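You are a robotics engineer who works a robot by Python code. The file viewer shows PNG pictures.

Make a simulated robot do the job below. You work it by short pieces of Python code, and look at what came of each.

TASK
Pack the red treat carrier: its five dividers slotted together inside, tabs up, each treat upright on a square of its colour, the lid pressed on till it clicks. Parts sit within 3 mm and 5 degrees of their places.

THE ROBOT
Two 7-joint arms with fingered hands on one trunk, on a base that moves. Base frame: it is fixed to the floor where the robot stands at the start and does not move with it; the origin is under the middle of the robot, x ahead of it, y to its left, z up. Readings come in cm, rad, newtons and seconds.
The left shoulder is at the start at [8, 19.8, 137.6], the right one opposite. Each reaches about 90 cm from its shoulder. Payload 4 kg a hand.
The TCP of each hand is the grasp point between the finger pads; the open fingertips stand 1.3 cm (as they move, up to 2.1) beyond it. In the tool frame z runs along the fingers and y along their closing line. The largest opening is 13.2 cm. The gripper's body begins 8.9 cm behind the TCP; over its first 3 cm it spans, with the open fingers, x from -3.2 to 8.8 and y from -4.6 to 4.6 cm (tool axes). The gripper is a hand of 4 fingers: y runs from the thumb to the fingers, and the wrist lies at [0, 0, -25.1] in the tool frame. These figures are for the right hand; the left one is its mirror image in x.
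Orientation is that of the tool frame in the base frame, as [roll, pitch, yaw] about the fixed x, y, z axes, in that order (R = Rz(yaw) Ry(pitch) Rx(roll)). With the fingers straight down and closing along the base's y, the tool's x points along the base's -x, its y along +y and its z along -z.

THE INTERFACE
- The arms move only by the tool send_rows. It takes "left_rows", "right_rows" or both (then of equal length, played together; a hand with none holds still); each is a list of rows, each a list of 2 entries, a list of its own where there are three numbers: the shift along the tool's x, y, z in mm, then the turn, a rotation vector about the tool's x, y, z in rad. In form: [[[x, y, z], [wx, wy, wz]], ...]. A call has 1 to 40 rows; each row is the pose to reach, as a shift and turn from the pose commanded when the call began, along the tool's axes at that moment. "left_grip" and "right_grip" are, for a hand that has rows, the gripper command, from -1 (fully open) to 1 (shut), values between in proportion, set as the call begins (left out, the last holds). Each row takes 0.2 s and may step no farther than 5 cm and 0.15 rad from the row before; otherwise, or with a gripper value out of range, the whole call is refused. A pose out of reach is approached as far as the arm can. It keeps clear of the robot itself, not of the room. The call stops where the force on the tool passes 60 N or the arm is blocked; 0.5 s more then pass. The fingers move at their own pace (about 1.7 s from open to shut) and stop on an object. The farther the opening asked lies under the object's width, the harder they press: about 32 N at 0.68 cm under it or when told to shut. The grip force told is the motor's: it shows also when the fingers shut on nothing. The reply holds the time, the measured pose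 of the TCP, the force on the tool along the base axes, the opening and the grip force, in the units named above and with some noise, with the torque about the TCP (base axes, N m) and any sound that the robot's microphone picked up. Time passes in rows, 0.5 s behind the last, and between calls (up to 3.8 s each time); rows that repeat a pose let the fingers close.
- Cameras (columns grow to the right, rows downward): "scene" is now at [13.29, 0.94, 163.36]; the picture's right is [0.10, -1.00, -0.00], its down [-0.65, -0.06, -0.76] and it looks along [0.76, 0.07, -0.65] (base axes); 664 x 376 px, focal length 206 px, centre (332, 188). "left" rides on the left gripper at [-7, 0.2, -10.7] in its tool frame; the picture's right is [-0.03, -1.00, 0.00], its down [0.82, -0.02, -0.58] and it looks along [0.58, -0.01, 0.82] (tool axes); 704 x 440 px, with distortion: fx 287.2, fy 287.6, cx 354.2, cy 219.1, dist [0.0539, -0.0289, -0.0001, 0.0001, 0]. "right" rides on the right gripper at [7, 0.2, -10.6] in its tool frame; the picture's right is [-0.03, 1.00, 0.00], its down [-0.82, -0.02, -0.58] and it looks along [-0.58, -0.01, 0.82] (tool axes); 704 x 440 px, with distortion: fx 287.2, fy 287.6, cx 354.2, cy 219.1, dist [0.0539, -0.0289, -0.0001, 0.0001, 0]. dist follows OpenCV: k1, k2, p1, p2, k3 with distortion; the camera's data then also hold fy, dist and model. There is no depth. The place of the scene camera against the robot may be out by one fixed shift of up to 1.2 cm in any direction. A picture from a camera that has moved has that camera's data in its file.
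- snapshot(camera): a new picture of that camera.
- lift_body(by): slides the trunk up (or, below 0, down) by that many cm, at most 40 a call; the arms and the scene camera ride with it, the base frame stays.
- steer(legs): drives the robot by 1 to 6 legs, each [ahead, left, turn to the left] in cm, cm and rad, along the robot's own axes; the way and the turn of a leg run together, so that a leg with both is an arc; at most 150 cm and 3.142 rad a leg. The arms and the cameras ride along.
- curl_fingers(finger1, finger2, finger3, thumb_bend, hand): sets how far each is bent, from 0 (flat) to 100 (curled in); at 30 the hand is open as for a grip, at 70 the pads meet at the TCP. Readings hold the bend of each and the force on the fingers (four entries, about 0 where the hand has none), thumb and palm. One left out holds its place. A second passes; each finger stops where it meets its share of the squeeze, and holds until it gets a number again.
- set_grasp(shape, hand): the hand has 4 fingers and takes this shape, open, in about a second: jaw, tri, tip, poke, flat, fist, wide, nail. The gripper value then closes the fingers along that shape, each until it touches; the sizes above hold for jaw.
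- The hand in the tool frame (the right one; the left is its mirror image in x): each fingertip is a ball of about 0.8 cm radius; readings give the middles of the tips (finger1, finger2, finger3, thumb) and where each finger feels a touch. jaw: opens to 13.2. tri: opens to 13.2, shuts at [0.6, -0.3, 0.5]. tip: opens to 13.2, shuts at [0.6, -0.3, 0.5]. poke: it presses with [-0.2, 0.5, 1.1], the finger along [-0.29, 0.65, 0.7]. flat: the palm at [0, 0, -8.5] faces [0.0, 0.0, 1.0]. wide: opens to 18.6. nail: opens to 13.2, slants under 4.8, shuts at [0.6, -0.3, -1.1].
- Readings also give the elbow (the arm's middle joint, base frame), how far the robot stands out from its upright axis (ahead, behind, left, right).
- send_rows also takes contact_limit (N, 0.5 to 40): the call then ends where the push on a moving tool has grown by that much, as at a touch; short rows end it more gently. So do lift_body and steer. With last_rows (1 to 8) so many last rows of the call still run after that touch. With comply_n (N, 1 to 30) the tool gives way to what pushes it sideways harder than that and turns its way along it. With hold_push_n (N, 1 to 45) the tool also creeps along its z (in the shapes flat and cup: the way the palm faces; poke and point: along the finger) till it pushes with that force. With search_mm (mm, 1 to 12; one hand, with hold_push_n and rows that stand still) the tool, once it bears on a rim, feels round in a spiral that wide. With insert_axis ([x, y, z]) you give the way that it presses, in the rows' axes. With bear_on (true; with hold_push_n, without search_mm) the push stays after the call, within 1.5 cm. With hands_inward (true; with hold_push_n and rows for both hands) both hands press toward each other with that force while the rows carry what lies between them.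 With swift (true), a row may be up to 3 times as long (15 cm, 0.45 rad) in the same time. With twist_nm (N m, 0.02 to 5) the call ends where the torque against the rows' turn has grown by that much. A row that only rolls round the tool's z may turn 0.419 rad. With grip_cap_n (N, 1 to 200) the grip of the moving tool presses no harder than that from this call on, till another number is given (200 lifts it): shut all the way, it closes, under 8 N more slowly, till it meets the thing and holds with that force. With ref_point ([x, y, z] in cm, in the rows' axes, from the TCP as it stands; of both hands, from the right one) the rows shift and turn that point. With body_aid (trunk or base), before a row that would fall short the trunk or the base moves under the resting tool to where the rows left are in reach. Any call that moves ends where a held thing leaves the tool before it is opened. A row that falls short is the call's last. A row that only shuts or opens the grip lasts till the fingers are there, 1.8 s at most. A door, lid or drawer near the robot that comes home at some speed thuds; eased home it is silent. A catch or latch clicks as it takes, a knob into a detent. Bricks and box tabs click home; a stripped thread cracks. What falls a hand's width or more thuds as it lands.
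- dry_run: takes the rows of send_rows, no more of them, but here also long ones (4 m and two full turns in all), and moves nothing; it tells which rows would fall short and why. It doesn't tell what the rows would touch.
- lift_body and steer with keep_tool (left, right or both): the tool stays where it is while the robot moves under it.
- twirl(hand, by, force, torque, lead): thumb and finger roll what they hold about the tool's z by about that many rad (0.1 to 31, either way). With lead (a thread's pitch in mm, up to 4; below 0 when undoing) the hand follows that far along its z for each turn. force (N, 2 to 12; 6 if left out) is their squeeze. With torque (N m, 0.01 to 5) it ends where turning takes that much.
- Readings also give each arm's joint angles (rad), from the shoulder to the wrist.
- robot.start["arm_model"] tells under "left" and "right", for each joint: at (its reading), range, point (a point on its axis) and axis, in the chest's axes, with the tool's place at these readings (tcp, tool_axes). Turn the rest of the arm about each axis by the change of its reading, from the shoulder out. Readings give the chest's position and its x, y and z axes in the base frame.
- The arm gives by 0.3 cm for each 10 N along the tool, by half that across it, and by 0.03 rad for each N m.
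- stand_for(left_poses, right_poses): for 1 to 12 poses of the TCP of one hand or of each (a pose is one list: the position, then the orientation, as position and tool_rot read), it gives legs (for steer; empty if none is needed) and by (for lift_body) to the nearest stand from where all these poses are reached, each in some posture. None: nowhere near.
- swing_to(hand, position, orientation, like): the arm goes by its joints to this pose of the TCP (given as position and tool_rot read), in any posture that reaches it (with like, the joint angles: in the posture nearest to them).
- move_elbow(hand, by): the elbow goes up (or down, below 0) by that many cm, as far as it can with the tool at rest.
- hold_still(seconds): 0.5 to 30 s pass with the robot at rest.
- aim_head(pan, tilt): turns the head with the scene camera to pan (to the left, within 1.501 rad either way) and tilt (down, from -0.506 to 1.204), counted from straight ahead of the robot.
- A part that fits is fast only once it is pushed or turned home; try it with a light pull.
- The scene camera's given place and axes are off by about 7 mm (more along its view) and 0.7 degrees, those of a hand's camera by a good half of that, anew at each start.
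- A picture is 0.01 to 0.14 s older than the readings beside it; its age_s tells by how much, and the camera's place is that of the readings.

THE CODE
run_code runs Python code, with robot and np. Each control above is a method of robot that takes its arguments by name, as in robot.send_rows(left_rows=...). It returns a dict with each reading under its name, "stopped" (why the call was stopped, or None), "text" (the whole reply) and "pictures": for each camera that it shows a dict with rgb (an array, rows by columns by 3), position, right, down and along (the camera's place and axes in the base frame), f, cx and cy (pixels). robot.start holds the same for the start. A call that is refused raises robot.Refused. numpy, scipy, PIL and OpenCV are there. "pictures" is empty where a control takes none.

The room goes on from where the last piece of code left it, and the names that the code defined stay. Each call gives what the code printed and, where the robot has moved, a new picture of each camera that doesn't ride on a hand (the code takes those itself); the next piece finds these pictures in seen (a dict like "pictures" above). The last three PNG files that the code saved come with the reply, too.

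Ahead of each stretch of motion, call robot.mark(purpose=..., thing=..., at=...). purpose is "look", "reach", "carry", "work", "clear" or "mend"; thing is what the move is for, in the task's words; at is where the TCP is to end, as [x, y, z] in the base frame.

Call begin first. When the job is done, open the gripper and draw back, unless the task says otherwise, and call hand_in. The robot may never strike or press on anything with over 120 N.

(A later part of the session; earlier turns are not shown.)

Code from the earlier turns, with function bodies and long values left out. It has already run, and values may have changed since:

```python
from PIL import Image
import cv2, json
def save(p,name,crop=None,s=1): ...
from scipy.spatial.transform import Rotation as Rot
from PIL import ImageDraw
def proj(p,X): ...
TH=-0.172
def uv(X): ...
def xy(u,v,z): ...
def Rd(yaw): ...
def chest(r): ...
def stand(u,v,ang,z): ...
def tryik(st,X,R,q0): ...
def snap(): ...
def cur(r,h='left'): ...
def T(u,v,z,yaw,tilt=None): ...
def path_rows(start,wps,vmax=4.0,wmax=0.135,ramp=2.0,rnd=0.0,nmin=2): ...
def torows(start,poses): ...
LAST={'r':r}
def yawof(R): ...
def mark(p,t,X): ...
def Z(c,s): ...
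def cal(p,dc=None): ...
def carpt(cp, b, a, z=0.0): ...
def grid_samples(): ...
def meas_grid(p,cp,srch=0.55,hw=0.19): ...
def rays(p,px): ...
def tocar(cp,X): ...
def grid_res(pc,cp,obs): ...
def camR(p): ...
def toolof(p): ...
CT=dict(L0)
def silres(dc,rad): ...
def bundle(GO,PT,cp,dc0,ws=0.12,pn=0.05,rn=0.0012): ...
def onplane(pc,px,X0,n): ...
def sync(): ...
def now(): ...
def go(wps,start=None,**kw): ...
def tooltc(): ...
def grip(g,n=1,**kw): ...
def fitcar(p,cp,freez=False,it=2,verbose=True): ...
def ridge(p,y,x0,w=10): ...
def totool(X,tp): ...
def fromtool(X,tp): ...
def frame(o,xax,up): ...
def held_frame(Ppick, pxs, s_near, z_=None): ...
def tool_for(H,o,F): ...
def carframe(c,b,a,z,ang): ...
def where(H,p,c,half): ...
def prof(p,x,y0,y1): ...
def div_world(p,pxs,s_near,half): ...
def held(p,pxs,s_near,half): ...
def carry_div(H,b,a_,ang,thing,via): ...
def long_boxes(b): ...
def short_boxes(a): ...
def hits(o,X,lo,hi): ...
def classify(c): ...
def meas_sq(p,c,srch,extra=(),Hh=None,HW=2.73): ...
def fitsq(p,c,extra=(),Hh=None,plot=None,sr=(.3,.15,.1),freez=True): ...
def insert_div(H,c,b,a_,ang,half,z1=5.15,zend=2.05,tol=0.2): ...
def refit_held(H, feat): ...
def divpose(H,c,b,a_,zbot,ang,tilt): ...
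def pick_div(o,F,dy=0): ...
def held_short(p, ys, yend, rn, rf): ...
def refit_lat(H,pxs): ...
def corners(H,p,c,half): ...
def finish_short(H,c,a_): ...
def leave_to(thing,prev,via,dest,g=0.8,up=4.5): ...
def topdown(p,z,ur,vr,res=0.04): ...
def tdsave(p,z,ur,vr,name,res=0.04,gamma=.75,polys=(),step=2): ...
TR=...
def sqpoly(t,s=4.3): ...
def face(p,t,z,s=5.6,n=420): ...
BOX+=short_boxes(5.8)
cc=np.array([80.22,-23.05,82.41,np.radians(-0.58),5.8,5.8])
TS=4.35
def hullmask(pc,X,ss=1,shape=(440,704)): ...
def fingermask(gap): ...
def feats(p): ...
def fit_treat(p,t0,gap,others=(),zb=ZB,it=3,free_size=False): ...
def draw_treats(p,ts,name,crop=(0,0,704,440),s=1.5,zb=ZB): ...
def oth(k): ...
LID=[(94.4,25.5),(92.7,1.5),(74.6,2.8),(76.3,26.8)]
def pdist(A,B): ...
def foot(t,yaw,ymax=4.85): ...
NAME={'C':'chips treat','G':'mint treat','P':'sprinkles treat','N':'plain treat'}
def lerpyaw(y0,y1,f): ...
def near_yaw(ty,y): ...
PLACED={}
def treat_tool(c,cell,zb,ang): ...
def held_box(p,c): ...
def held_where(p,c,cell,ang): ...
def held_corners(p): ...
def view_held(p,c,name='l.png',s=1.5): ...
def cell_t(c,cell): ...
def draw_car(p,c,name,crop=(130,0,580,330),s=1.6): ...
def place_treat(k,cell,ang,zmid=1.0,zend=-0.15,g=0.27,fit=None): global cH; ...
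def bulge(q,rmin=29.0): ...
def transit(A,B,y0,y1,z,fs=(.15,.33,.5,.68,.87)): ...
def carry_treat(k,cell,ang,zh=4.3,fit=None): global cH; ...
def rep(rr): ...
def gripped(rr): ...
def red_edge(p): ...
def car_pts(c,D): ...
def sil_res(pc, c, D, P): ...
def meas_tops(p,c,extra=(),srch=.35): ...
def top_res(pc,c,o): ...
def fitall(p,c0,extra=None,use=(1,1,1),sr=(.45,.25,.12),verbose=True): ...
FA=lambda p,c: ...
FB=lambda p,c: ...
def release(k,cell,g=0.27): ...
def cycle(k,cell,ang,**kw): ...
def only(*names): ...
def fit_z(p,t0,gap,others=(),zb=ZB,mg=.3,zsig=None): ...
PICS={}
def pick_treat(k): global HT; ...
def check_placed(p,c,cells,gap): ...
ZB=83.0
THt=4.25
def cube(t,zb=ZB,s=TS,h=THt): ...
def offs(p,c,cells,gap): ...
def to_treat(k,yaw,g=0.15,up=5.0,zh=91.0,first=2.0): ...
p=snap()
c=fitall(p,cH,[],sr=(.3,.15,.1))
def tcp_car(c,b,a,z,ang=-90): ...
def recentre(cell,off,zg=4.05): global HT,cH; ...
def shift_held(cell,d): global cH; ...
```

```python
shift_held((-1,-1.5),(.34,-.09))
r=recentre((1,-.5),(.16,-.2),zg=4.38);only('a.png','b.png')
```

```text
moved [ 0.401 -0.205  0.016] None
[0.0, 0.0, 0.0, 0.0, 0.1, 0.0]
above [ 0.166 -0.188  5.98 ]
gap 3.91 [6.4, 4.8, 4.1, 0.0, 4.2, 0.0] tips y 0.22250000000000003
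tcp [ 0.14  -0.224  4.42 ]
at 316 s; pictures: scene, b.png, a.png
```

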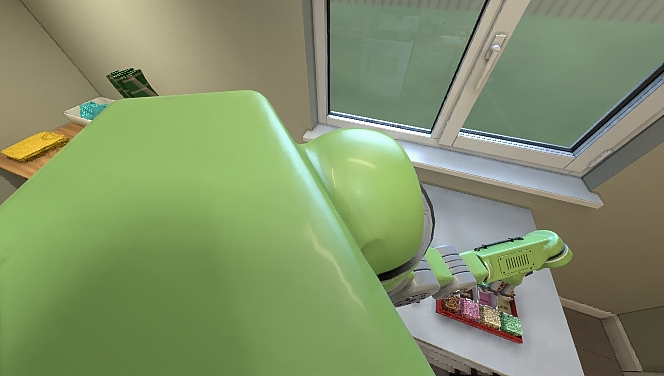

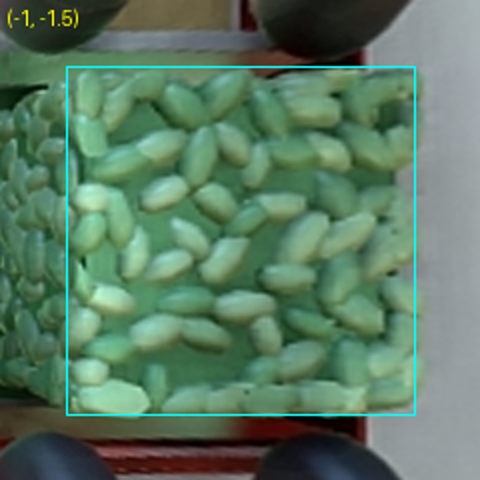

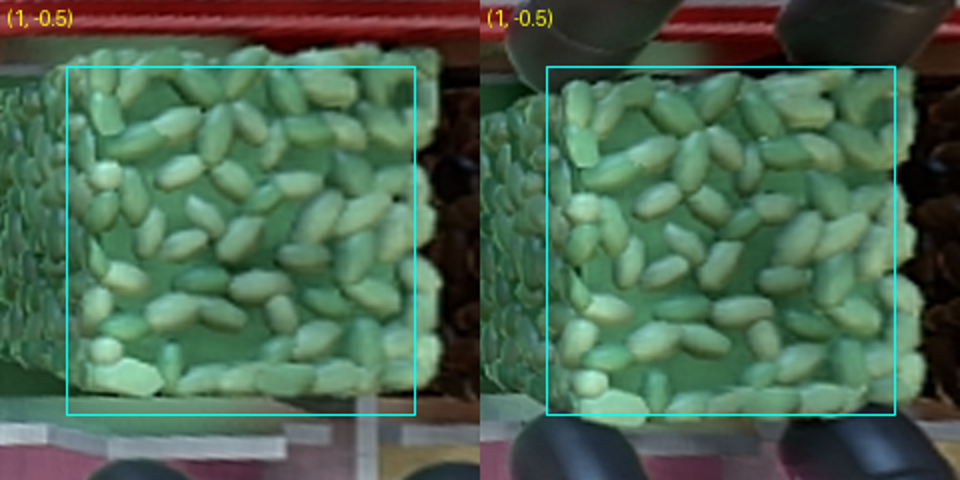

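```python
shift_held((1,-.5),(0.0,.3));only('b.png')
```

```text
moved [0.141 0.224 0.042] None
moved [-0.009  0.261  0.034]
[0.0, 0.1, 0.0, 0.0, 0.0, 0.0]
at 320 s; pictures: scene, b.png
```

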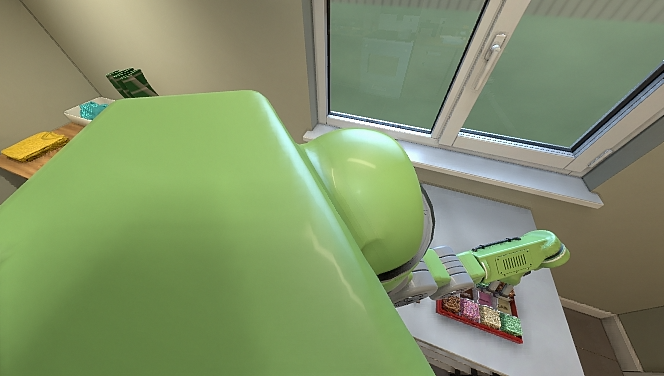

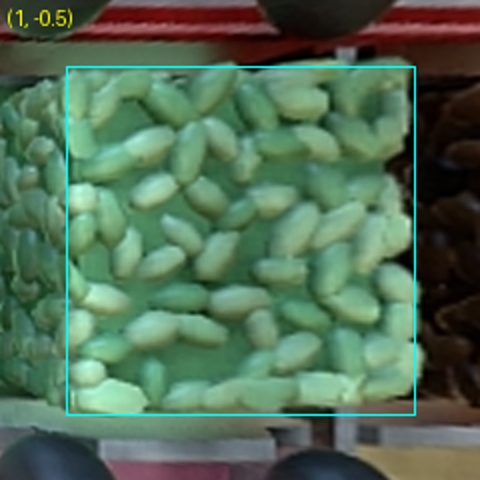

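```python
p=PICS['hovP2'];P2c=cube([108.475,10.15,-37.7])
for k in('C1','N1'):
    t=fit_treat(p,TR[k],5.6,oth(k)+[P2c]);print(k,TR[k],t);TR[k]=list(t)
for k,t in TR.items():
    for d in(0,1):
        print(k,'yaw %.0f'%(t[2]+90*d),{n:round(min(pdist(f,LID if n=='lid' else sqpoly(TR[n])) for f in foot(t,t[2]+90*d,4.3 if n=='lid' else 4.85)),1) for n in list(TR)+['lid'] if n!=k})
```

```text
C1 [np.float64(104.42500000000001), np.float64(-0.7499999999999999), np.float64(58.69999999999999)] [104.7   -0.75  60.2 ]
N1 [np.float64(101.375), np.float64(5.324999999999999), np.float64(-7.999999999999999)] [101.65   5.4   -7.5 ]
P3 yaw -19 {'N1': -0.9, 'C1': 5.2, 'G2': 7.7, 'lid': 2.1}
P3 yaw 71 {'N1': -0.2, 'C1': 5.1, 'G2': 9.8, 'lid': 1.0}
N1 yaw -7 {'P3': -1.5, 'C1': -0.8, 'G2': 4.5, 'lid': 5.7}
N1 yaw 82 {'P3': 0.5, 'C1': 0.2, 'G2': 4.3, 'lid': 4.2}
C1 yaw 60 {'P3': 4.8, 'N1': -0.8, 'G2': 4.6, 'lid': 7.3}
C1 yaw 150 {'P3': 5.6, 'N1': 0.2, 'G2': 4.4, 'lid': 8.8}
G2 yaw 25 {'P3': 8.1, 'N1': 5.9, 'C1': 6.1, 'lid': -0.3}
G2 yaw 115 {'P3': 8.1, 'N1': 3.8, 'C1': 3.9, 'lid': 1.3}
at 320 s; pictures: none, as the robot has not moved
```

```python
p=to_treat('C1',-30,g=0.2,first=0);only('l.png')
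```

```text
t 323.4 uvz [104.74  -0.75  91.22] yaw -30.0 F [0.9 0.2 0.8] gap 5.12 stop None
C1 was [104.7   -0.75  60.2 ] now [104.425  -1.     59.2  ]
at 323 s; pictures: scene, l.png
```

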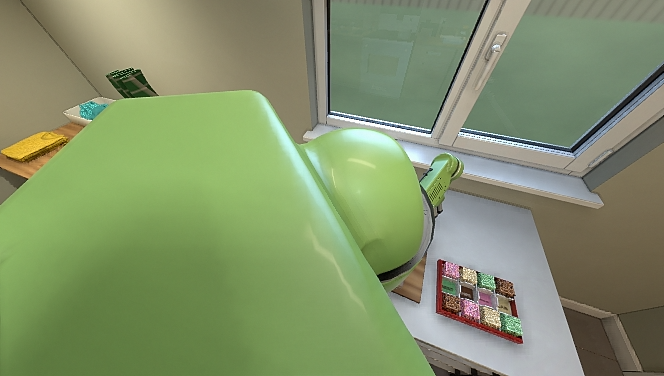

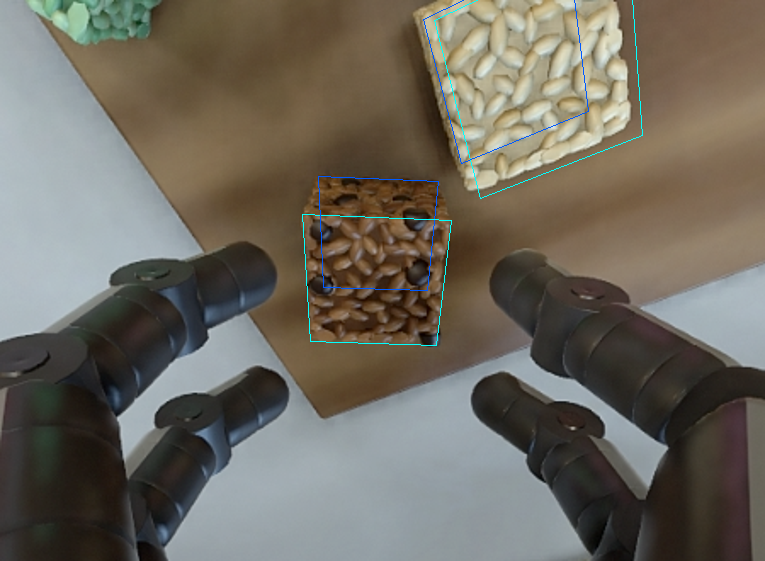

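```python
TR['N1']=[101.4,5.25,-7.5]
r=pick_treat('C1')
if gripped(r):
    r=carry_treat('C1',(0,.5),0,zh=4.9,fit=FA);PICS['hovC1c']=snap();only('l.png')
```

```text
down: err in tool [ 0.037 -0.053  0.156] zfit 82.89 stop None [0.0, 0.0, 0.0, 0.0, 0.1, 0.1]
gap 3.93 [6.6, 6.2, 6.0, 0.0, 6.9, 0.0]
held at [0.072 0.038 4.082] [0.15  0.054 4.202] tips y 0.03 yaw off -0.2
t 330.0 uvz [ 79.82 -20.02  91.66] yaw -0.7 F [-0.2 -0.5 -0.1] gap 3.93 stop None
   fingers [6.6, 6.3, 5.9, 0.1, 6.8, 0.0]
   fit sq 20 rim 123 tops 4 cp [ 80.21 -22.99  82.55] yaw -0.71
   treat vs cell [-0.14   0.072  4.829] yaw -0.1
at 330 s; pictures: scene, l.png
```

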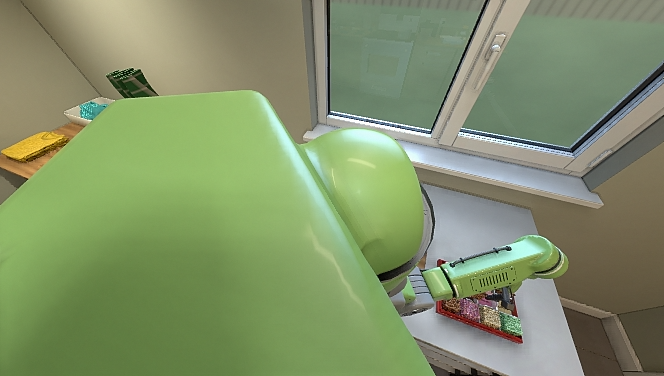

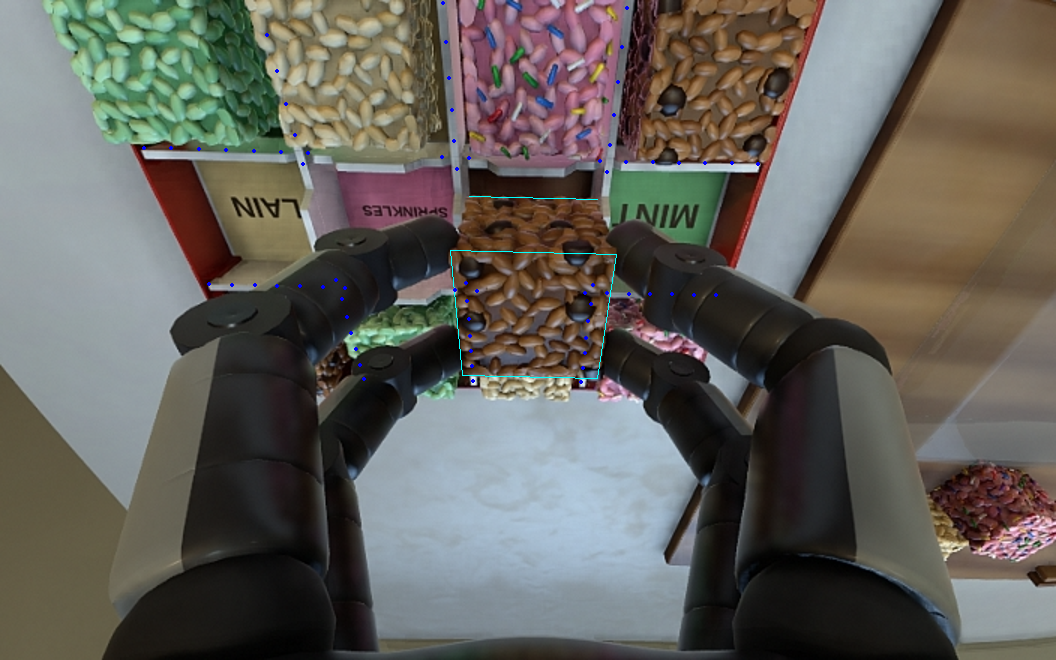

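```python
BOX[:]=BOX[:14]+[((q[0]*5.8-2.2,q[1]*5.8-2.2,0),(q[0]*5.8+2.2,q[1]*5.8+2.2,4.25)) for q in PLACED]
def rect_car(p,c,z,br,ar,res=.025):
    pc=cal(p);bb,aa=np.meshgrid(np.arange(br[1],br[0],-res),np.arange(ar[1],ar[0],-res),indexing='ij');X=carpt(c,bb,aa,z)
    px=proj(pc,X.reshape(-1,3)).reshape(*bb.shape,2).astype(np.float32);d=X-pc['position'];px[(d@pc['along'])<.5*np.linalg.norm(d,axis=2)]=-9
    im=Image.fromarray(cv2.remap(p['rgb'],px[...,0],px[...,1],cv2.INTER_CUBIC));d=ImageDraw.Draw(im)
    for b in(-2.9,2.9): y=(br[1]-b)/res;d.line([(0,y),(im.width,y)],fill=(0,0,255))
    for a in(-5.8,0,5.8): x=(ar[1]-a)/res;d.line([(x,0),(x,im.height)],fill=(0,0,255))
    return im
p=PICS['hovC1c'];c=fitall(p,cc);pc=cal(p);t=meas_tops(p,c,held_box(p,c),.3);print(np.c_[t[:,2:],top_res(pc,c,t)].round(2).tolist())
o=meas_sq(p,c,.2,held_box(p,c));print(np.c_[o[:,2:],grid_res(pc,c,o)].round(2).tolist())
rect_car(p,c,2.25,(-6,10),(-13,13),.02).save('a.png');only('a.png')
```

```text
fit sq 20 rim 124 tops 13 cp [ 80.34 -22.99  82.55] yaw -0.68
[[0.0, -0.5, 2.25, 0.11], [0.0, 0.5, 2.25, 0.04], [1.0, -1.0, 3.22, 0.0], [1.0, -1.0, 3.22, 0.01]]
[[1.0, 1.97, 1.0, -0.01], [1.0, 1.97, 1.0, -0.02], [1.0, 1.97, 1.0, -0.01], [1.0, 1.97, 1.0, -0.01], [1.0, 1.97, 1.0, -0.01], [1.0, 0.03, -1.0, -0.04], [1.0, -0.97, -1.0, 0.0], [1.0, -0.97, -1.0, -0.02], [1.0, -0.97, -1.0, -0.01], [1.0, -0.97, -1.0, 0.0], [0.0, 0.47, 1.0, 0.17], [0.0, 0.47, 1.0, -0.21], [1.0, -1.97, -1.0, -0.02], [1.0, -1.97, -1.0, -0.02], [1.0, -1.97, -1.0, -0.02], [1.0, -1.97, -1.0, -0.02], [1.0, -1.97, -1.0, -0.03], [1.0, -1.97, -1.0, -0.01], [1.0, -1.97, -1.0, -0.01]]
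at 330 s; pictures: a.png
```

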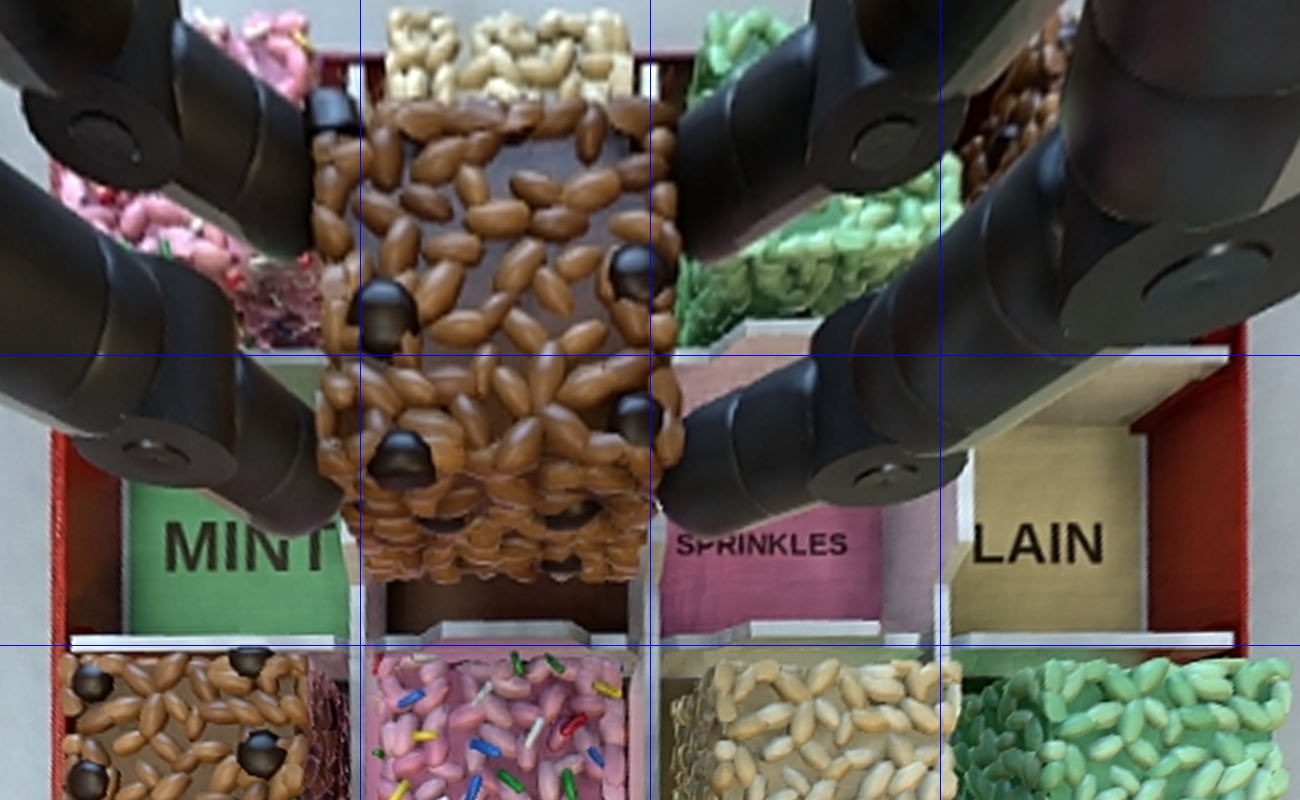

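```python
cH=c
def release(k,cell,g=0.27):
    a,R=now();mark('clear',NAME[k[0]],a+[0,0,5])
    rr=robot.send_rows(left_rows=[[[0,0,0],[0,0,0]]],left_grip=g);LAST['r']=rr
    print('   released gap',rr['left_finger_gap'],rr['left_finger forces'],[l for l in rr['text'].split('\n') if not l.startswith(('left','right_','time','trunk t','robot x','stands','chest','head'))])
    PLACED[cell]=k;TR.pop(k,None);BOX.append(((cell[0]*5.8-2.2,cell[1]*5.8-2.2,0),(cell[0]*5.8+2.2,cell[1]*5.8+2.2,4.25)))
    p=snap();PICS['rel'+k]=p;c=fitall(p,cH,[],sr=(.3,.15,.1))
    i1=np.array(Image.fromarray(offs(p,c,[cell],5)).resize((480,480),Image.BICUBIC));i2=np.array(rect_car(p,c,2.25,(-5,7),(cell[1]*5.8-7,cell[1]*5.8+7),.025))
    Image.fromarray(np.hstack([i1,i2[:480]])).save('b.png');return rr
r=place_treat('C1',(0,.5),0,zmid=1.4,zend=0.45,fit=FB)
```

```text
fit sq 17 rim 97 tops 10 cp [ 80.18 -23.04  82.51] yaw -0.58
   treat vs cell [ 0.066 -0.086  1.373] yaw -0.3
   fit sq 17 rim 83 tops 11 cp [ 80.22 -22.94  82.49] yaw -0.41
   treat vs cell [-0.018  0.077  0.504] yaw 0.1
   stop True F [0.1, 0.1, -0.6] [7.2, 6.1, 6.8, 0.1, 6.8, 0.0]
   released gap 4.73 [0.1, 0.6, 0.0, 0.1, 0.1, 0.0] []
   fit sq 16 rim 89 tops 15 cp [ 80.23 -22.94  82.49] yaw -0.48
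at 336 s; pictures: scene, b.png
```

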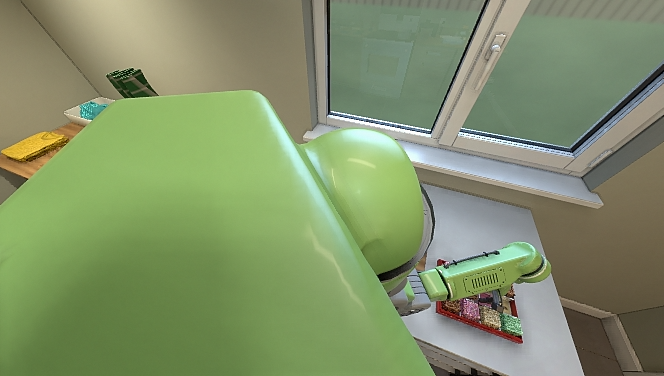

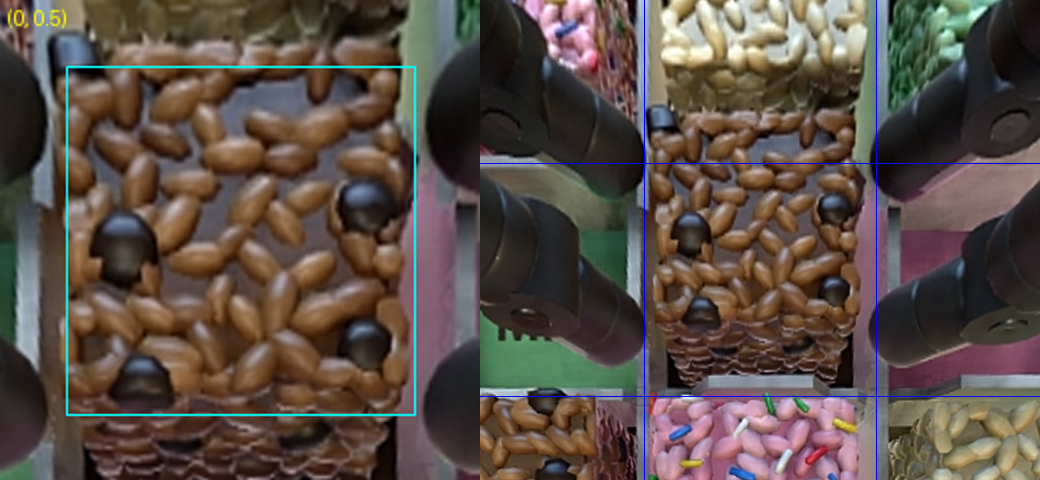

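```python
p=snap();c=fitall(p,cH,[],sr=(.3,.15,.1));print(tocar(c,cal(p)['position']))
im=rect_car(p,c,4.25,(-7,9),(-4,10),.02);d=ImageDraw.Draw(im)
for q in[(-1,.5),(0,.5),(1,.5)]:
    x,y=(10-q[1]*5.8)/.02,(9-q[0]*5.8)/.02;h=TS/2/.02;d.rectangle([x-h,y-h,x+h,y+h],outline=(0,255,255))
im.save('a.png');only('a.png')
```

```text
fit sq 15 rim 92 tops 14 cp [ 80.23 -22.95  82.48] yaw -0.50
[[-7.09   2.805 15.207]]
at 336 s; pictures: a.png
```

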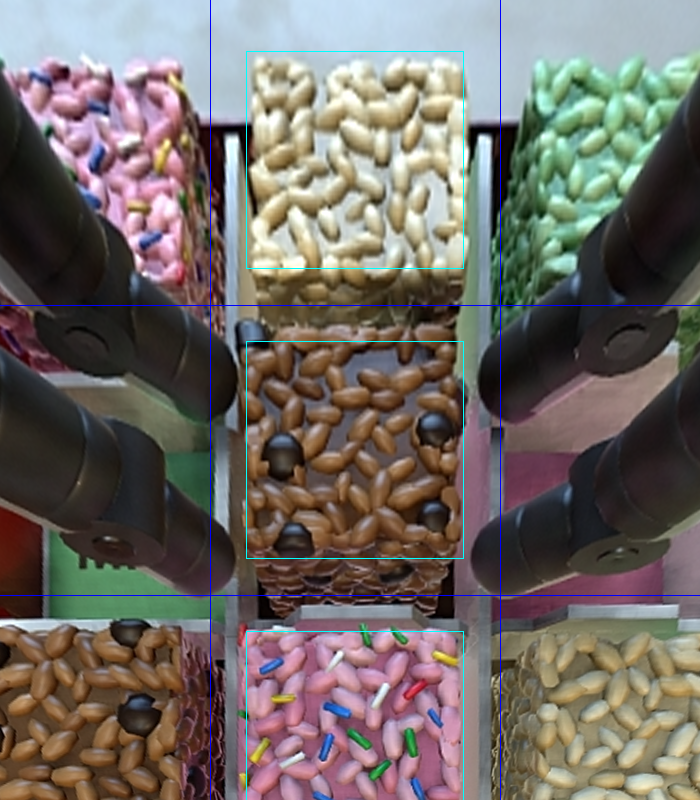

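```python
def top_in_tool(p,z,x0=0,s=5.0,n=250):
    ct=cal(CT);g=np.linspace(-s/2,s/2,n);x,y=np.meshgrid(g+x0,g,indexing='ij');px=proj(ct,np.c_[x.ravel(),y.ravel(),np.full(n*n,z)]).reshape(n,n,2).astype(np.float32)
    return cv2.remap(p['rgb'],px[...,0],px[...,1],cv2.INTER_CUBIC)
def top_move(p0,p1,z0,x0):
    def hp(im): g=np.log(cv2.cvtColor(im,cv2.COLOR_RGB2GRAY).astype(np.float32)+10);return g-cv2.GaussianBlur(g,(0,0),8)
    A=hp(top_in_tool(p0,z0,x0))[40:-40,40:-40];out=[]
    for dz in np.arange(-.3,1.9,.1):
        m=cv2.matchTemplate(hp(top_in_tool(p1,z0+dz,x0)),A,cv2.TM_CCOEFF_NORMED);_,v,_,l=cv2.minMaxLoc(m);out.append((round(v,3),round(dz,2),round((l[1]-40)*.02,2),round((l[0]-40)*.02,2)))
    return sorted(out)[::-1][:4]
print(HT[0],top_move(PICS['hovC1c'],p,HT[0][2]-THt,HT[0][0]));print(top_move(PICS['heldC1'],PICS['hovC1c'],HT[0][2]-THt,HT[0][0]))
print(top_move(PICS['heldP2'],PICS['relP2'],-.1,0));print(top_move(PICS['heldP1'],PICS['relP1'],-.25,0))
```

```text
[0.111 0.046 4.142] [(0.944, np.float64(0.6), 0.42, -0.04), (0.94, np.float64(0.7), 0.5, -0.04), (0.913, np.float64(0.8), 0.56, -0.04), (0.911, np.float64(0.5), 0.36, -0.02)]
[(0.799, np.float64(0.0), 0.02, 0.0), (0.785, np.float64(0.1), 0.08, 0.0), (0.784, np.float64(-0.1), -0.06, 0.02), (0.744, np.float64(-0.2), -0.12, 0.02)]
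[(0.855, np.float64(0.7), -0.02, 0.0), (0.85, np.float64(0.6), -0.08, 0.0), (0.833, np.float64(0.8), 0.04, 0.0), (0.814, np.float64(0.5), -0.14, 0.0)]
[(0.859, np.float64(-0.2), -0.02, -0.1), (0.844, np.float64(-0.1), 0.06, -0.1), (0.828, np.float64(-0.3), -0.08, -0.1), (0.809, np.float64(0.0), 0.12, -0.1)]
at 336 s; pictures: none, as the robot has not moved
```

```python
print('tcp',tocar(c,toolof(p)[0]));mark('mend','chips treat off its square',carpt(c,-.3,2.9,4.8))
r=robot.send_rows(left_rows=[[[0,0,0],[0,0,0]]],left_grip=1,grip_cap_n=5);LAST['r']=r;print(r['left_finger_gap'],r['left_finger forces'],r['left_fingertips'])
if 3.6<r['left_finger_gap']<4.5:
    a,R=now();r=go([(a+[0,0,.4],R)],vmax=.2,ramp=.5,quiet=True);print(r['left_finger_gap'],r['left_finger forces'])
p=snap();c=fitall(p,c,[],sr=(.3,.15,.1));print('tcp',tocar(c,toolof(p)[0]));print(top_move(PICS['hovC1c'],p,HT[0][2]-THt,HT[0][0]));save(Image and p,'a.png',(200,60,510,330),2);only('a.png')
```

```text
tcp [[-0.131  3.003  4.658]]
4.02 [4.3, 4.6, 4.5, 0.1, 4.0, 0.0] [[-1.81, 2.86, 0.46], [1.8, 2.95, 0.51], [1.77, -2.88, 0.46], [-1.82, -2.67, 0.52]]
3.93 [4.7, 3.7, 4.0, 0.1, 4.0, 0.0]
   fit sq 17 rim 93 tops 13 cp [ 80.17 -23.02  82.45] yaw -0.42
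tcp [[-0.118  3.092  5.127]]
[(0.857, np.float64(0.7), 0.56, 0.04), (0.847, np.float64(0.6), 0.48, 0.04), (0.83, np.float64(0.8), 0.62, 0.04), (0.811, np.float64(0.5), 0.42, 0.04)]
at 338 s; pictures: scene, a.png
```

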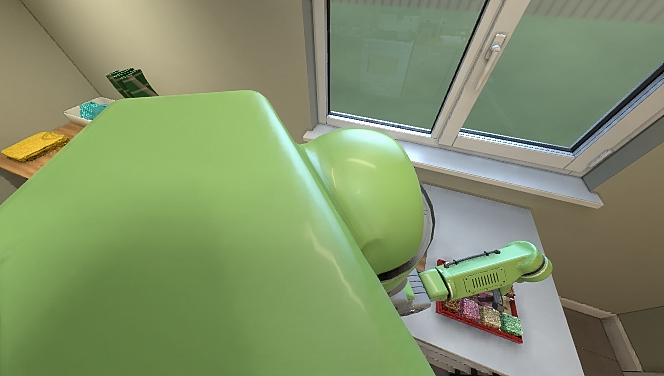

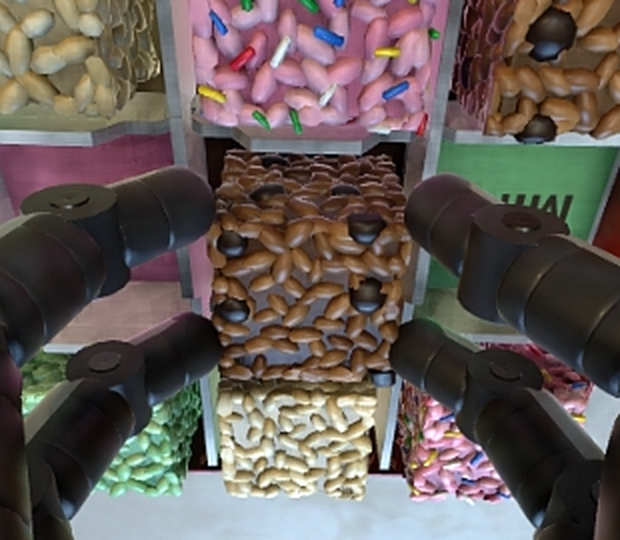

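```python
HT=(np.array([.55,.08,4.66]),HT[1])
r=go([treat_tool(c,(-.04/5.8,.5),.42,0),treat_tool(c,(-.04/5.8,.5),.25,0)],vmax=.15,ramp=.5,contact_limit=4,quiet=True)
p=snap();cH=fitall(p,c,[],sr=(.3,.15,.1));e=held_where(p,cH,(0,.5),0);print(r['stopped'],r['left_finger forces'])
def view_mid(cell):
    p=snap();c=fitall(p,cH,[],sr=(.3,.15,.1),verbose=False);a0=cell[1]*5.8;im=rect_car(p,c,4.25,(-6,9),(a0-5,a0+5),.02);d=ImageDraw.Draw(im)
    for q in(-1,0,1):
        x,y=5/.02,(9-q*5.8)/.02;h=TS/2/.02;d.rectangle([x-h,y-h,x+h,y+h],outline=(0,255,255))
    im.save('a.png')
if np.abs(e[:2]).max()<.17:
    mark('clear','chips treat',now()[0]+[0,0,4]);r=robot.send_rows(left_rows=[[[0,0,0],[0,0,0]]],left_grip=.27);LAST['r']=r;print(r['left_finger forces']);view_mid((0,.5));only('a.png')
```

```text
fit sq 14 rim 85 tops 8 cp [ 80.27 -23.09  82.31] yaw -0.45
   treat vs cell [ 0.105 -0.053  0.291] yaw 0.0
None [4.6, 3.6, 4.1, 0.1, 3.9, 0.0]
[0.0, 0.0, 0.0, 0.0, 0.0, 0.1]
at 340 s; pictures: scene, a.png
```

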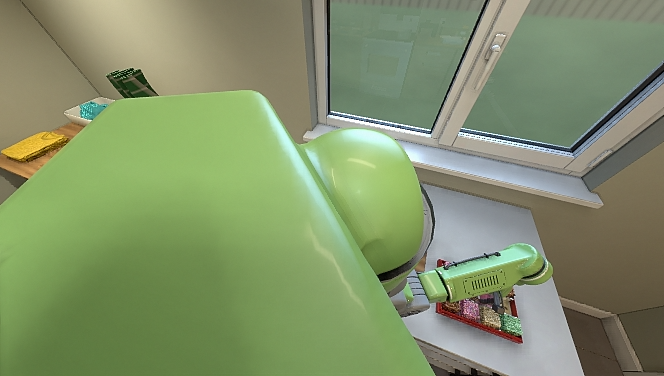

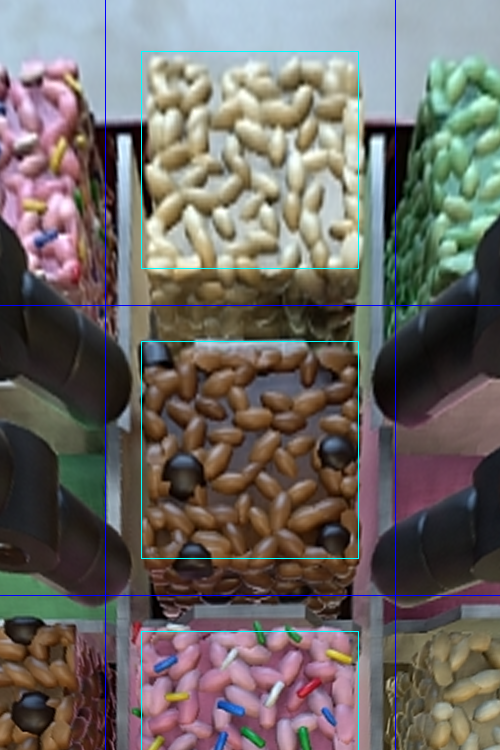

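```python
GH=4.33
def pick_treat(k):
    global HT
    a,R=now();t=TR[k];yw=near_yaw(t[2],yawof(R));tg=T(t[0],t[1],ZB+GH+.05,yw)
    rr=go([(tg[0]+[0,0,2.2],tg[1]),tg],vmax=0.9,ramp=1,rnd=.6,contact_limit=5,quiet=True)
    p=snap();tp=toolof(p);t=fit_treat(p,t,rr['left_finger_gap'],oth(k),it=2);t2,z2=fit_z(p,t,rr['left_finger_gap'],oth(k));zm=(z2+ZB)/2;t=(np.array(t)+t2)/2
    e=totool(xy(t[0],t[1],zm+GH),tp);print('down: err in tool',e,'zfit %.2f'%z2,'stop',rr['stopped'],rr['left_finger forces'])
    if rr['stopped']: draw_treats(p,[t],'l.png',(130,0,580,330),2);return None
    if abs(e[0])>0.14 or abs(e[1])>0.3 or abs(e[2])>0.16:
        go([T(t[0],t[1],zm+GH,yw)],vmax=0.3,ramp=.5,quiet=True,left_grip=0.24)
    rr=robot.send_rows(left_rows=[[[0,0,0],[0,0,0]]],left_grip=1,grip_cap_n=6);LAST['r']=rr
    print('gap',rr['left_finger_gap'],rr['left_finger forces'])
    p=snap();PICS['held'+k]=p;tp=toolof(p);t=fit_treat(p,t,rr['left_finger_gap']+.2,oth(k),it=2);t2,z2=fit_z(p,t,rr['left_finger_gap']+.2,oth(k))
    h1,h2=totool(xy(t[0],t[1],ZB),tp),totool(xy(t2[0],t2[1],z2),tp);T_=np.array(rr['left_fingertips'])
    yv=np.radians(near_yaw(t[2],yawof(tp[1]))-yawof(tp[1]));print('held at',h1,h2,'tips y %.2f'%T_[:,1].mean(),'yaw off %.1f'%np.degrees(yv))
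    HT=((h1+h2)/2,tp[1].T@Rot.from_euler('z',TH+np.radians(yawof(tp[1]))+.4*yv).as_matrix());return rr
p=to_treat('N1',-97.5,g=0.18);only('l.png')
```

```text
t 344.7 uvz [101.22   5.31  91.35] yaw -97.5 F [-0.2 -0.  -0.5] gap 5.37 stop None
N1 was [101.4    5.25  -7.5 ] now [101.5    5.15  -7.5 ]
at 345 s; pictures: scene, l.png
```

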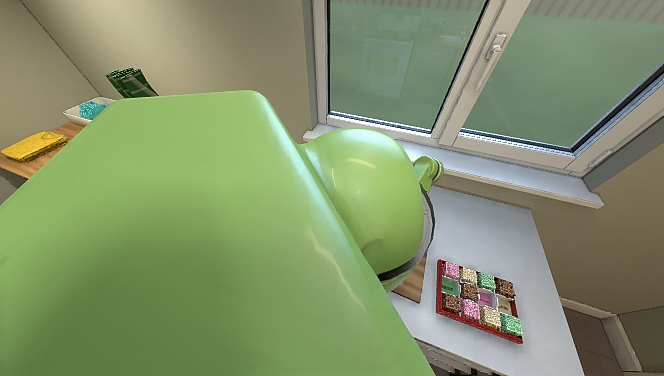

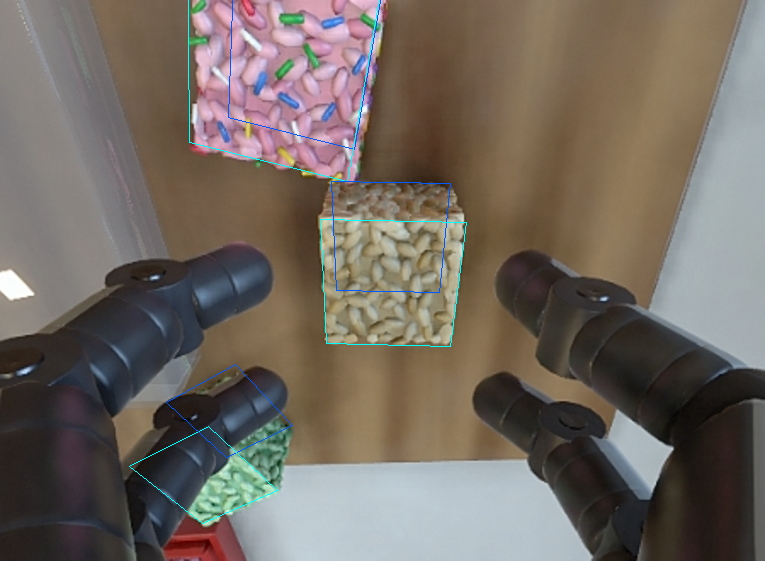

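```python
r=pick_treat('N1')
if gripped(r):
    r=carry_treat('N1',(0,-1.5),0,zh=4.9,fit=FA);p=snap();PICS['hovN1c']=p;print(top_move(PICS['heldN1'],p,HT[0][2]-THt,HT[0][0])[:2])
    rect_car(p,cH,2.25,(-6,10),(-13,6),.025).save('a.png');only('a.png')
```

```text
down: err in tool [-0.057 -0.01  -0.031] zfit 82.91 stop None [0.0, 0.0, 0.1, 0.0, 0.0, 0.0]
gap 3.95 [4.7, 4.9, 5.0, 0.0, 4.6, 0.1]
held at [-0.109  0.059  4.251] [-0.074  0.039  4.321] tips y -0.00 yaw off 0.0
t 353.0 uvz [ 80.45 -31.33  91.72] yaw -0.7 F [-0.1 -0.4 -0.4] gap 3.96 stop None
   fingers [5.0, 5.1, 5.2, 0.1, 4.9, 0.1]
   fit sq 13 rim 102 tops 21 cp [ 80.24 -23.03  82.31] yaw -0.48
   treat vs cell [0.159 0.369 4.904] yaw -0.1
[(0.794, np.float64(0.0), 0.04, 0.0), (0.788, np.float64(-0.1), -0.04, 0.0)]
at 353 s; pictures: scene, a.png
```

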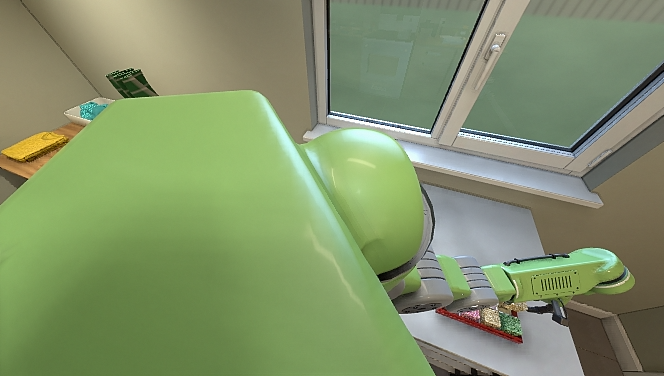

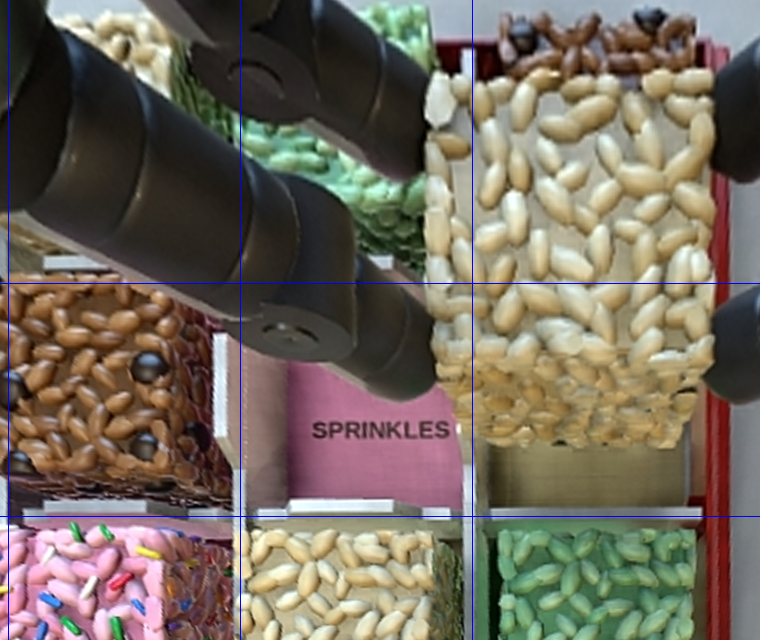

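```python
r=place_treat('N1',(0,-1.5),0,zmid=1.5,zend=0.58,fit=FB)
if r: view_mid((0,-1.5));print(top_move(PICS['hovN1c'],PICS['relN1'],HT[0][2]-THt,HT[0][0])[:2]);only('a.png')
```

```text
fit sq 6 rim 60 tops 14 cp [ 80.4  -23.1   82.36] yaw -0.52
   treat vs cell [-0.024 -0.298  1.588] yaw 0.2
   fit sq 3 rim 60 tops 12 cp [ 80.31 -22.95  82.43] yaw -0.52
   treat vs cell [ 0.026 -0.009  0.648] yaw -0.2
   stop False F [-0.2, 0.2, -0.1] [5.0, 5.1, 5.3, 0.0, 4.8, 0.1]
   released gap 4.77 [0.0, 0.1, 0.0, 0.1, 0.1, 0.1] []
   fit sq 5 rim 60 tops 14 cp [ 80.31 -22.95  82.43] yaw -0.53
[(0.936, np.float64(0.7), 0.28, 0.0), (0.928, np.float64(0.8), 0.34, 0.0)]
at 358 s; pictures: scene, a.png
```

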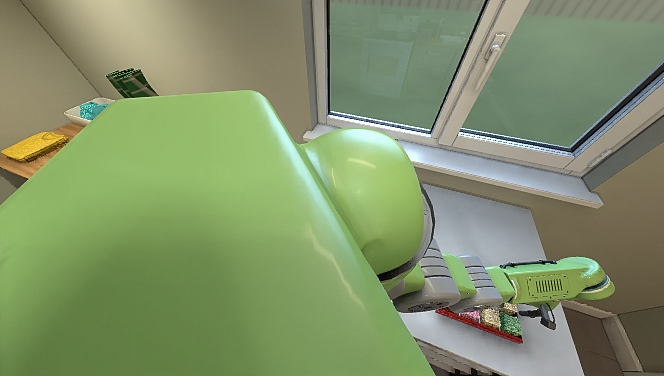

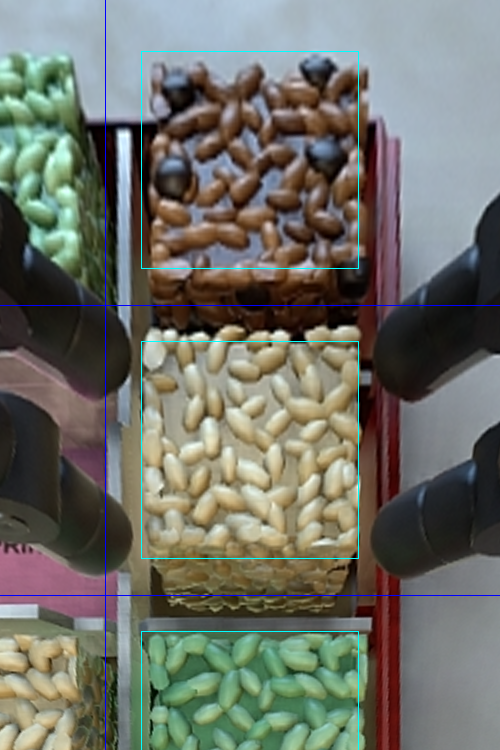

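```python
p=snap();c=fitall(p,cH,[],sr=(.3,.15,.1),verbose=False);t0=tocar(c,toolof(p)[0])[0];print('tcp',t0);mark('mend','plain treat off its square',carpt(c,-.14,-8.7,4.62))
a,R=toolof(p);r=go([(carpt(c,.15,t0[1],4.62),R)],vmax=.15,ramp=.5,contact_limit=4,quiet=True);print(r['stopped'])
r=robot.send_rows(left_rows=[[[0,0,0],[0,0,0]]],left_grip=1,grip_cap_n=4);LAST['r']=r;print(r['left_finger_gap'],r['left_finger forces'])
p=snap();c=fitall(p,c,[],sr=(.3,.15,.1),verbose=False);t0=tocar(c,toolof(p)[0])[0];m=top_move(PICS['hovN1c'],p,HT[0][2]-THt,HT[0][0]);print('tcp',t0,m[:3]);cH=c
view_mid((0,-1.5));only('a.png')
```

```text
tcp [ 0.157 -8.682  4.935]
None
4.08 [3.4, 3.3, 3.4, 0.0, 3.5, 0.1]
tcp [ 0.074 -8.73   4.694] [(0.93, np.float64(0.4), 0.32, 0.0), (0.924, np.float64(0.5), 0.38, -0.02), (0.897, np.float64(0.3), 0.26, 0.0)]
at 360 s; pictures: scene, a.png
```

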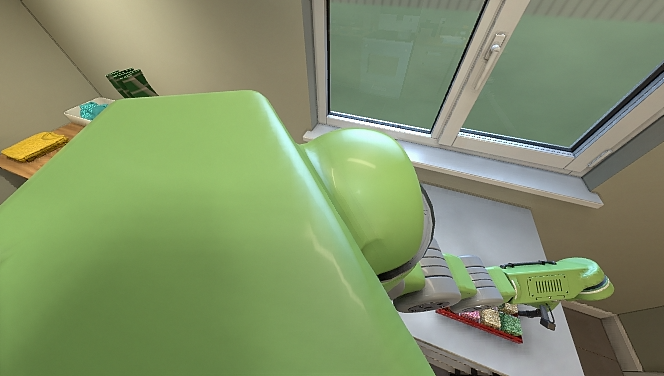

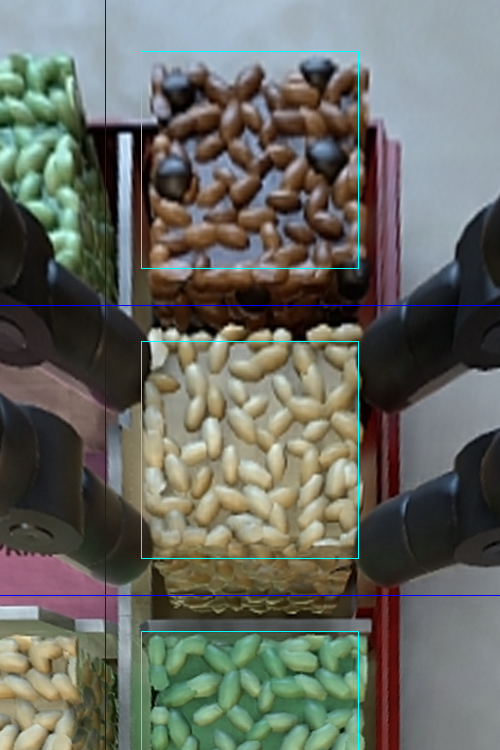

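```python
a,R=now();D=carpt(c,-.27,.03)-carpt(c,0,0)
r=go([(a+D+[0,0,.03],R)],vmax=.1,ramp=.5,contact_limit=4,quiet=True);p=snap();cH=fitall(p,c,[],sr=(.3,.15,.1),verbose=False);print(r['stopped'],tocar(cH,toolof(p)[0])[0]-t0,r['left_finger forces'])
mark('clear','plain treat',a+[0,0,4]);r=robot.send_rows(left_rows=[[[0,0,0],[0,0,0]]],left_grip=.25);LAST['r']=r;print(r['left_finger forces']);view_mid((0,-1.5));only('a.png')
```

```text
None [-0.249  0.083 -0.052] [3.4, 3.6, 4.0, 0.0, 3.4, 0.0]
[0.1, 0.1, 3.1, 0.1, 0.0, 0.0]
at 362 s; pictures: scene, a.png
```

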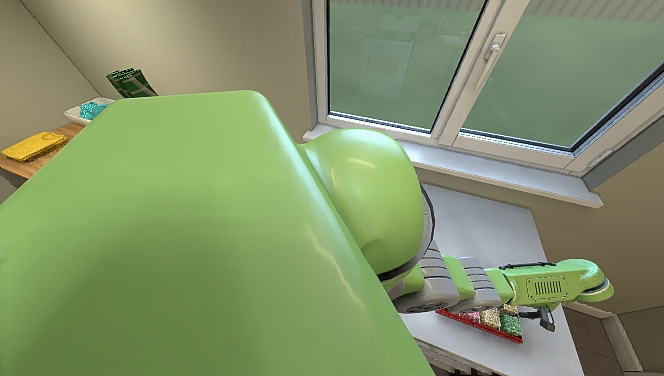

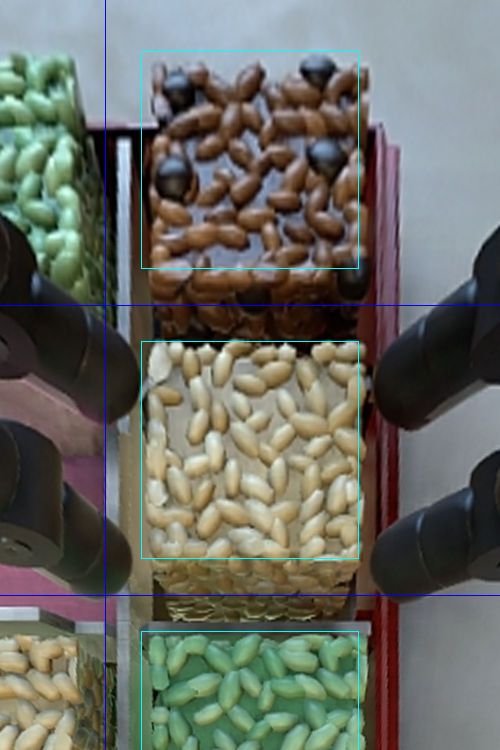

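```python
PP=np.array([-1.8,0.03,0.5]);PIT=np.radians(6)
def T2(u,v,z,yaw):
    R=Rd(TH+np.radians(yaw))@Rot.from_rotvec([0,PIT,0]).as_matrix();return xy(u,v,z)-R@PP,R
print(T2(0,0,0,0)[1][:,0])
def to_treat2(k,yaw,g=0.15):
    a,R=now();y0=yawof(R);t=TR[k];A=uv(a);B=np.array(t[:2]);mark('reach',NAME[k[0]],T2(*B,ZB+3.85,yaw)[0])
    wp=[(a+[0,0,4.5],R)]+transit(A,B,y0,yaw,93.3,fs=(.15,.33,.5,.68))+[T2(*B,92.3,yaw),T2(*B,90.5,yaw)]
    st=now();ps=path_rows(st,wp,3.6,0.135,2.5,0.7);n=next(i for i,(q,_) in enumerate(ps) if q[2]>a[2]+1.5)+1
    rr=robot.send_rows(left_rows=torows(st,ps[:n]));st=ps[n-1];ps=ps[n:]
    rr=robot.send_rows(left_rows=torows(st,ps+[ps[-1]]),left_grip=g,grip_cap_n=7);rep(rr)
    p=snap();PICS['hov'+k]=p;tt=fit_treat(p,t,rr['left_finger_gap'],oth(k));print(k,'was',np.array(t),'now',tt);TR[k]=list(tt)
    draw_treats(p,TR.values(),'l.png',(130,0,580,330),1.7);return p
assert T2(0,0,0,0)[1][2,0]>0
p=to_treat2('P3',-19);only('l.png')
```

```text
[ 0.98  -0.17   0.105]
t 366.9 uvz [100.53  10.84  91.27] yaw -18.4 F [-0.9  0.4 -0.1] gap 5.61 stop None
P3 was [ 99.25   11.325 -19.   ] now [ 99.2   11.25 -18.  ]
at 367 s; pictures: scene, l.png
```

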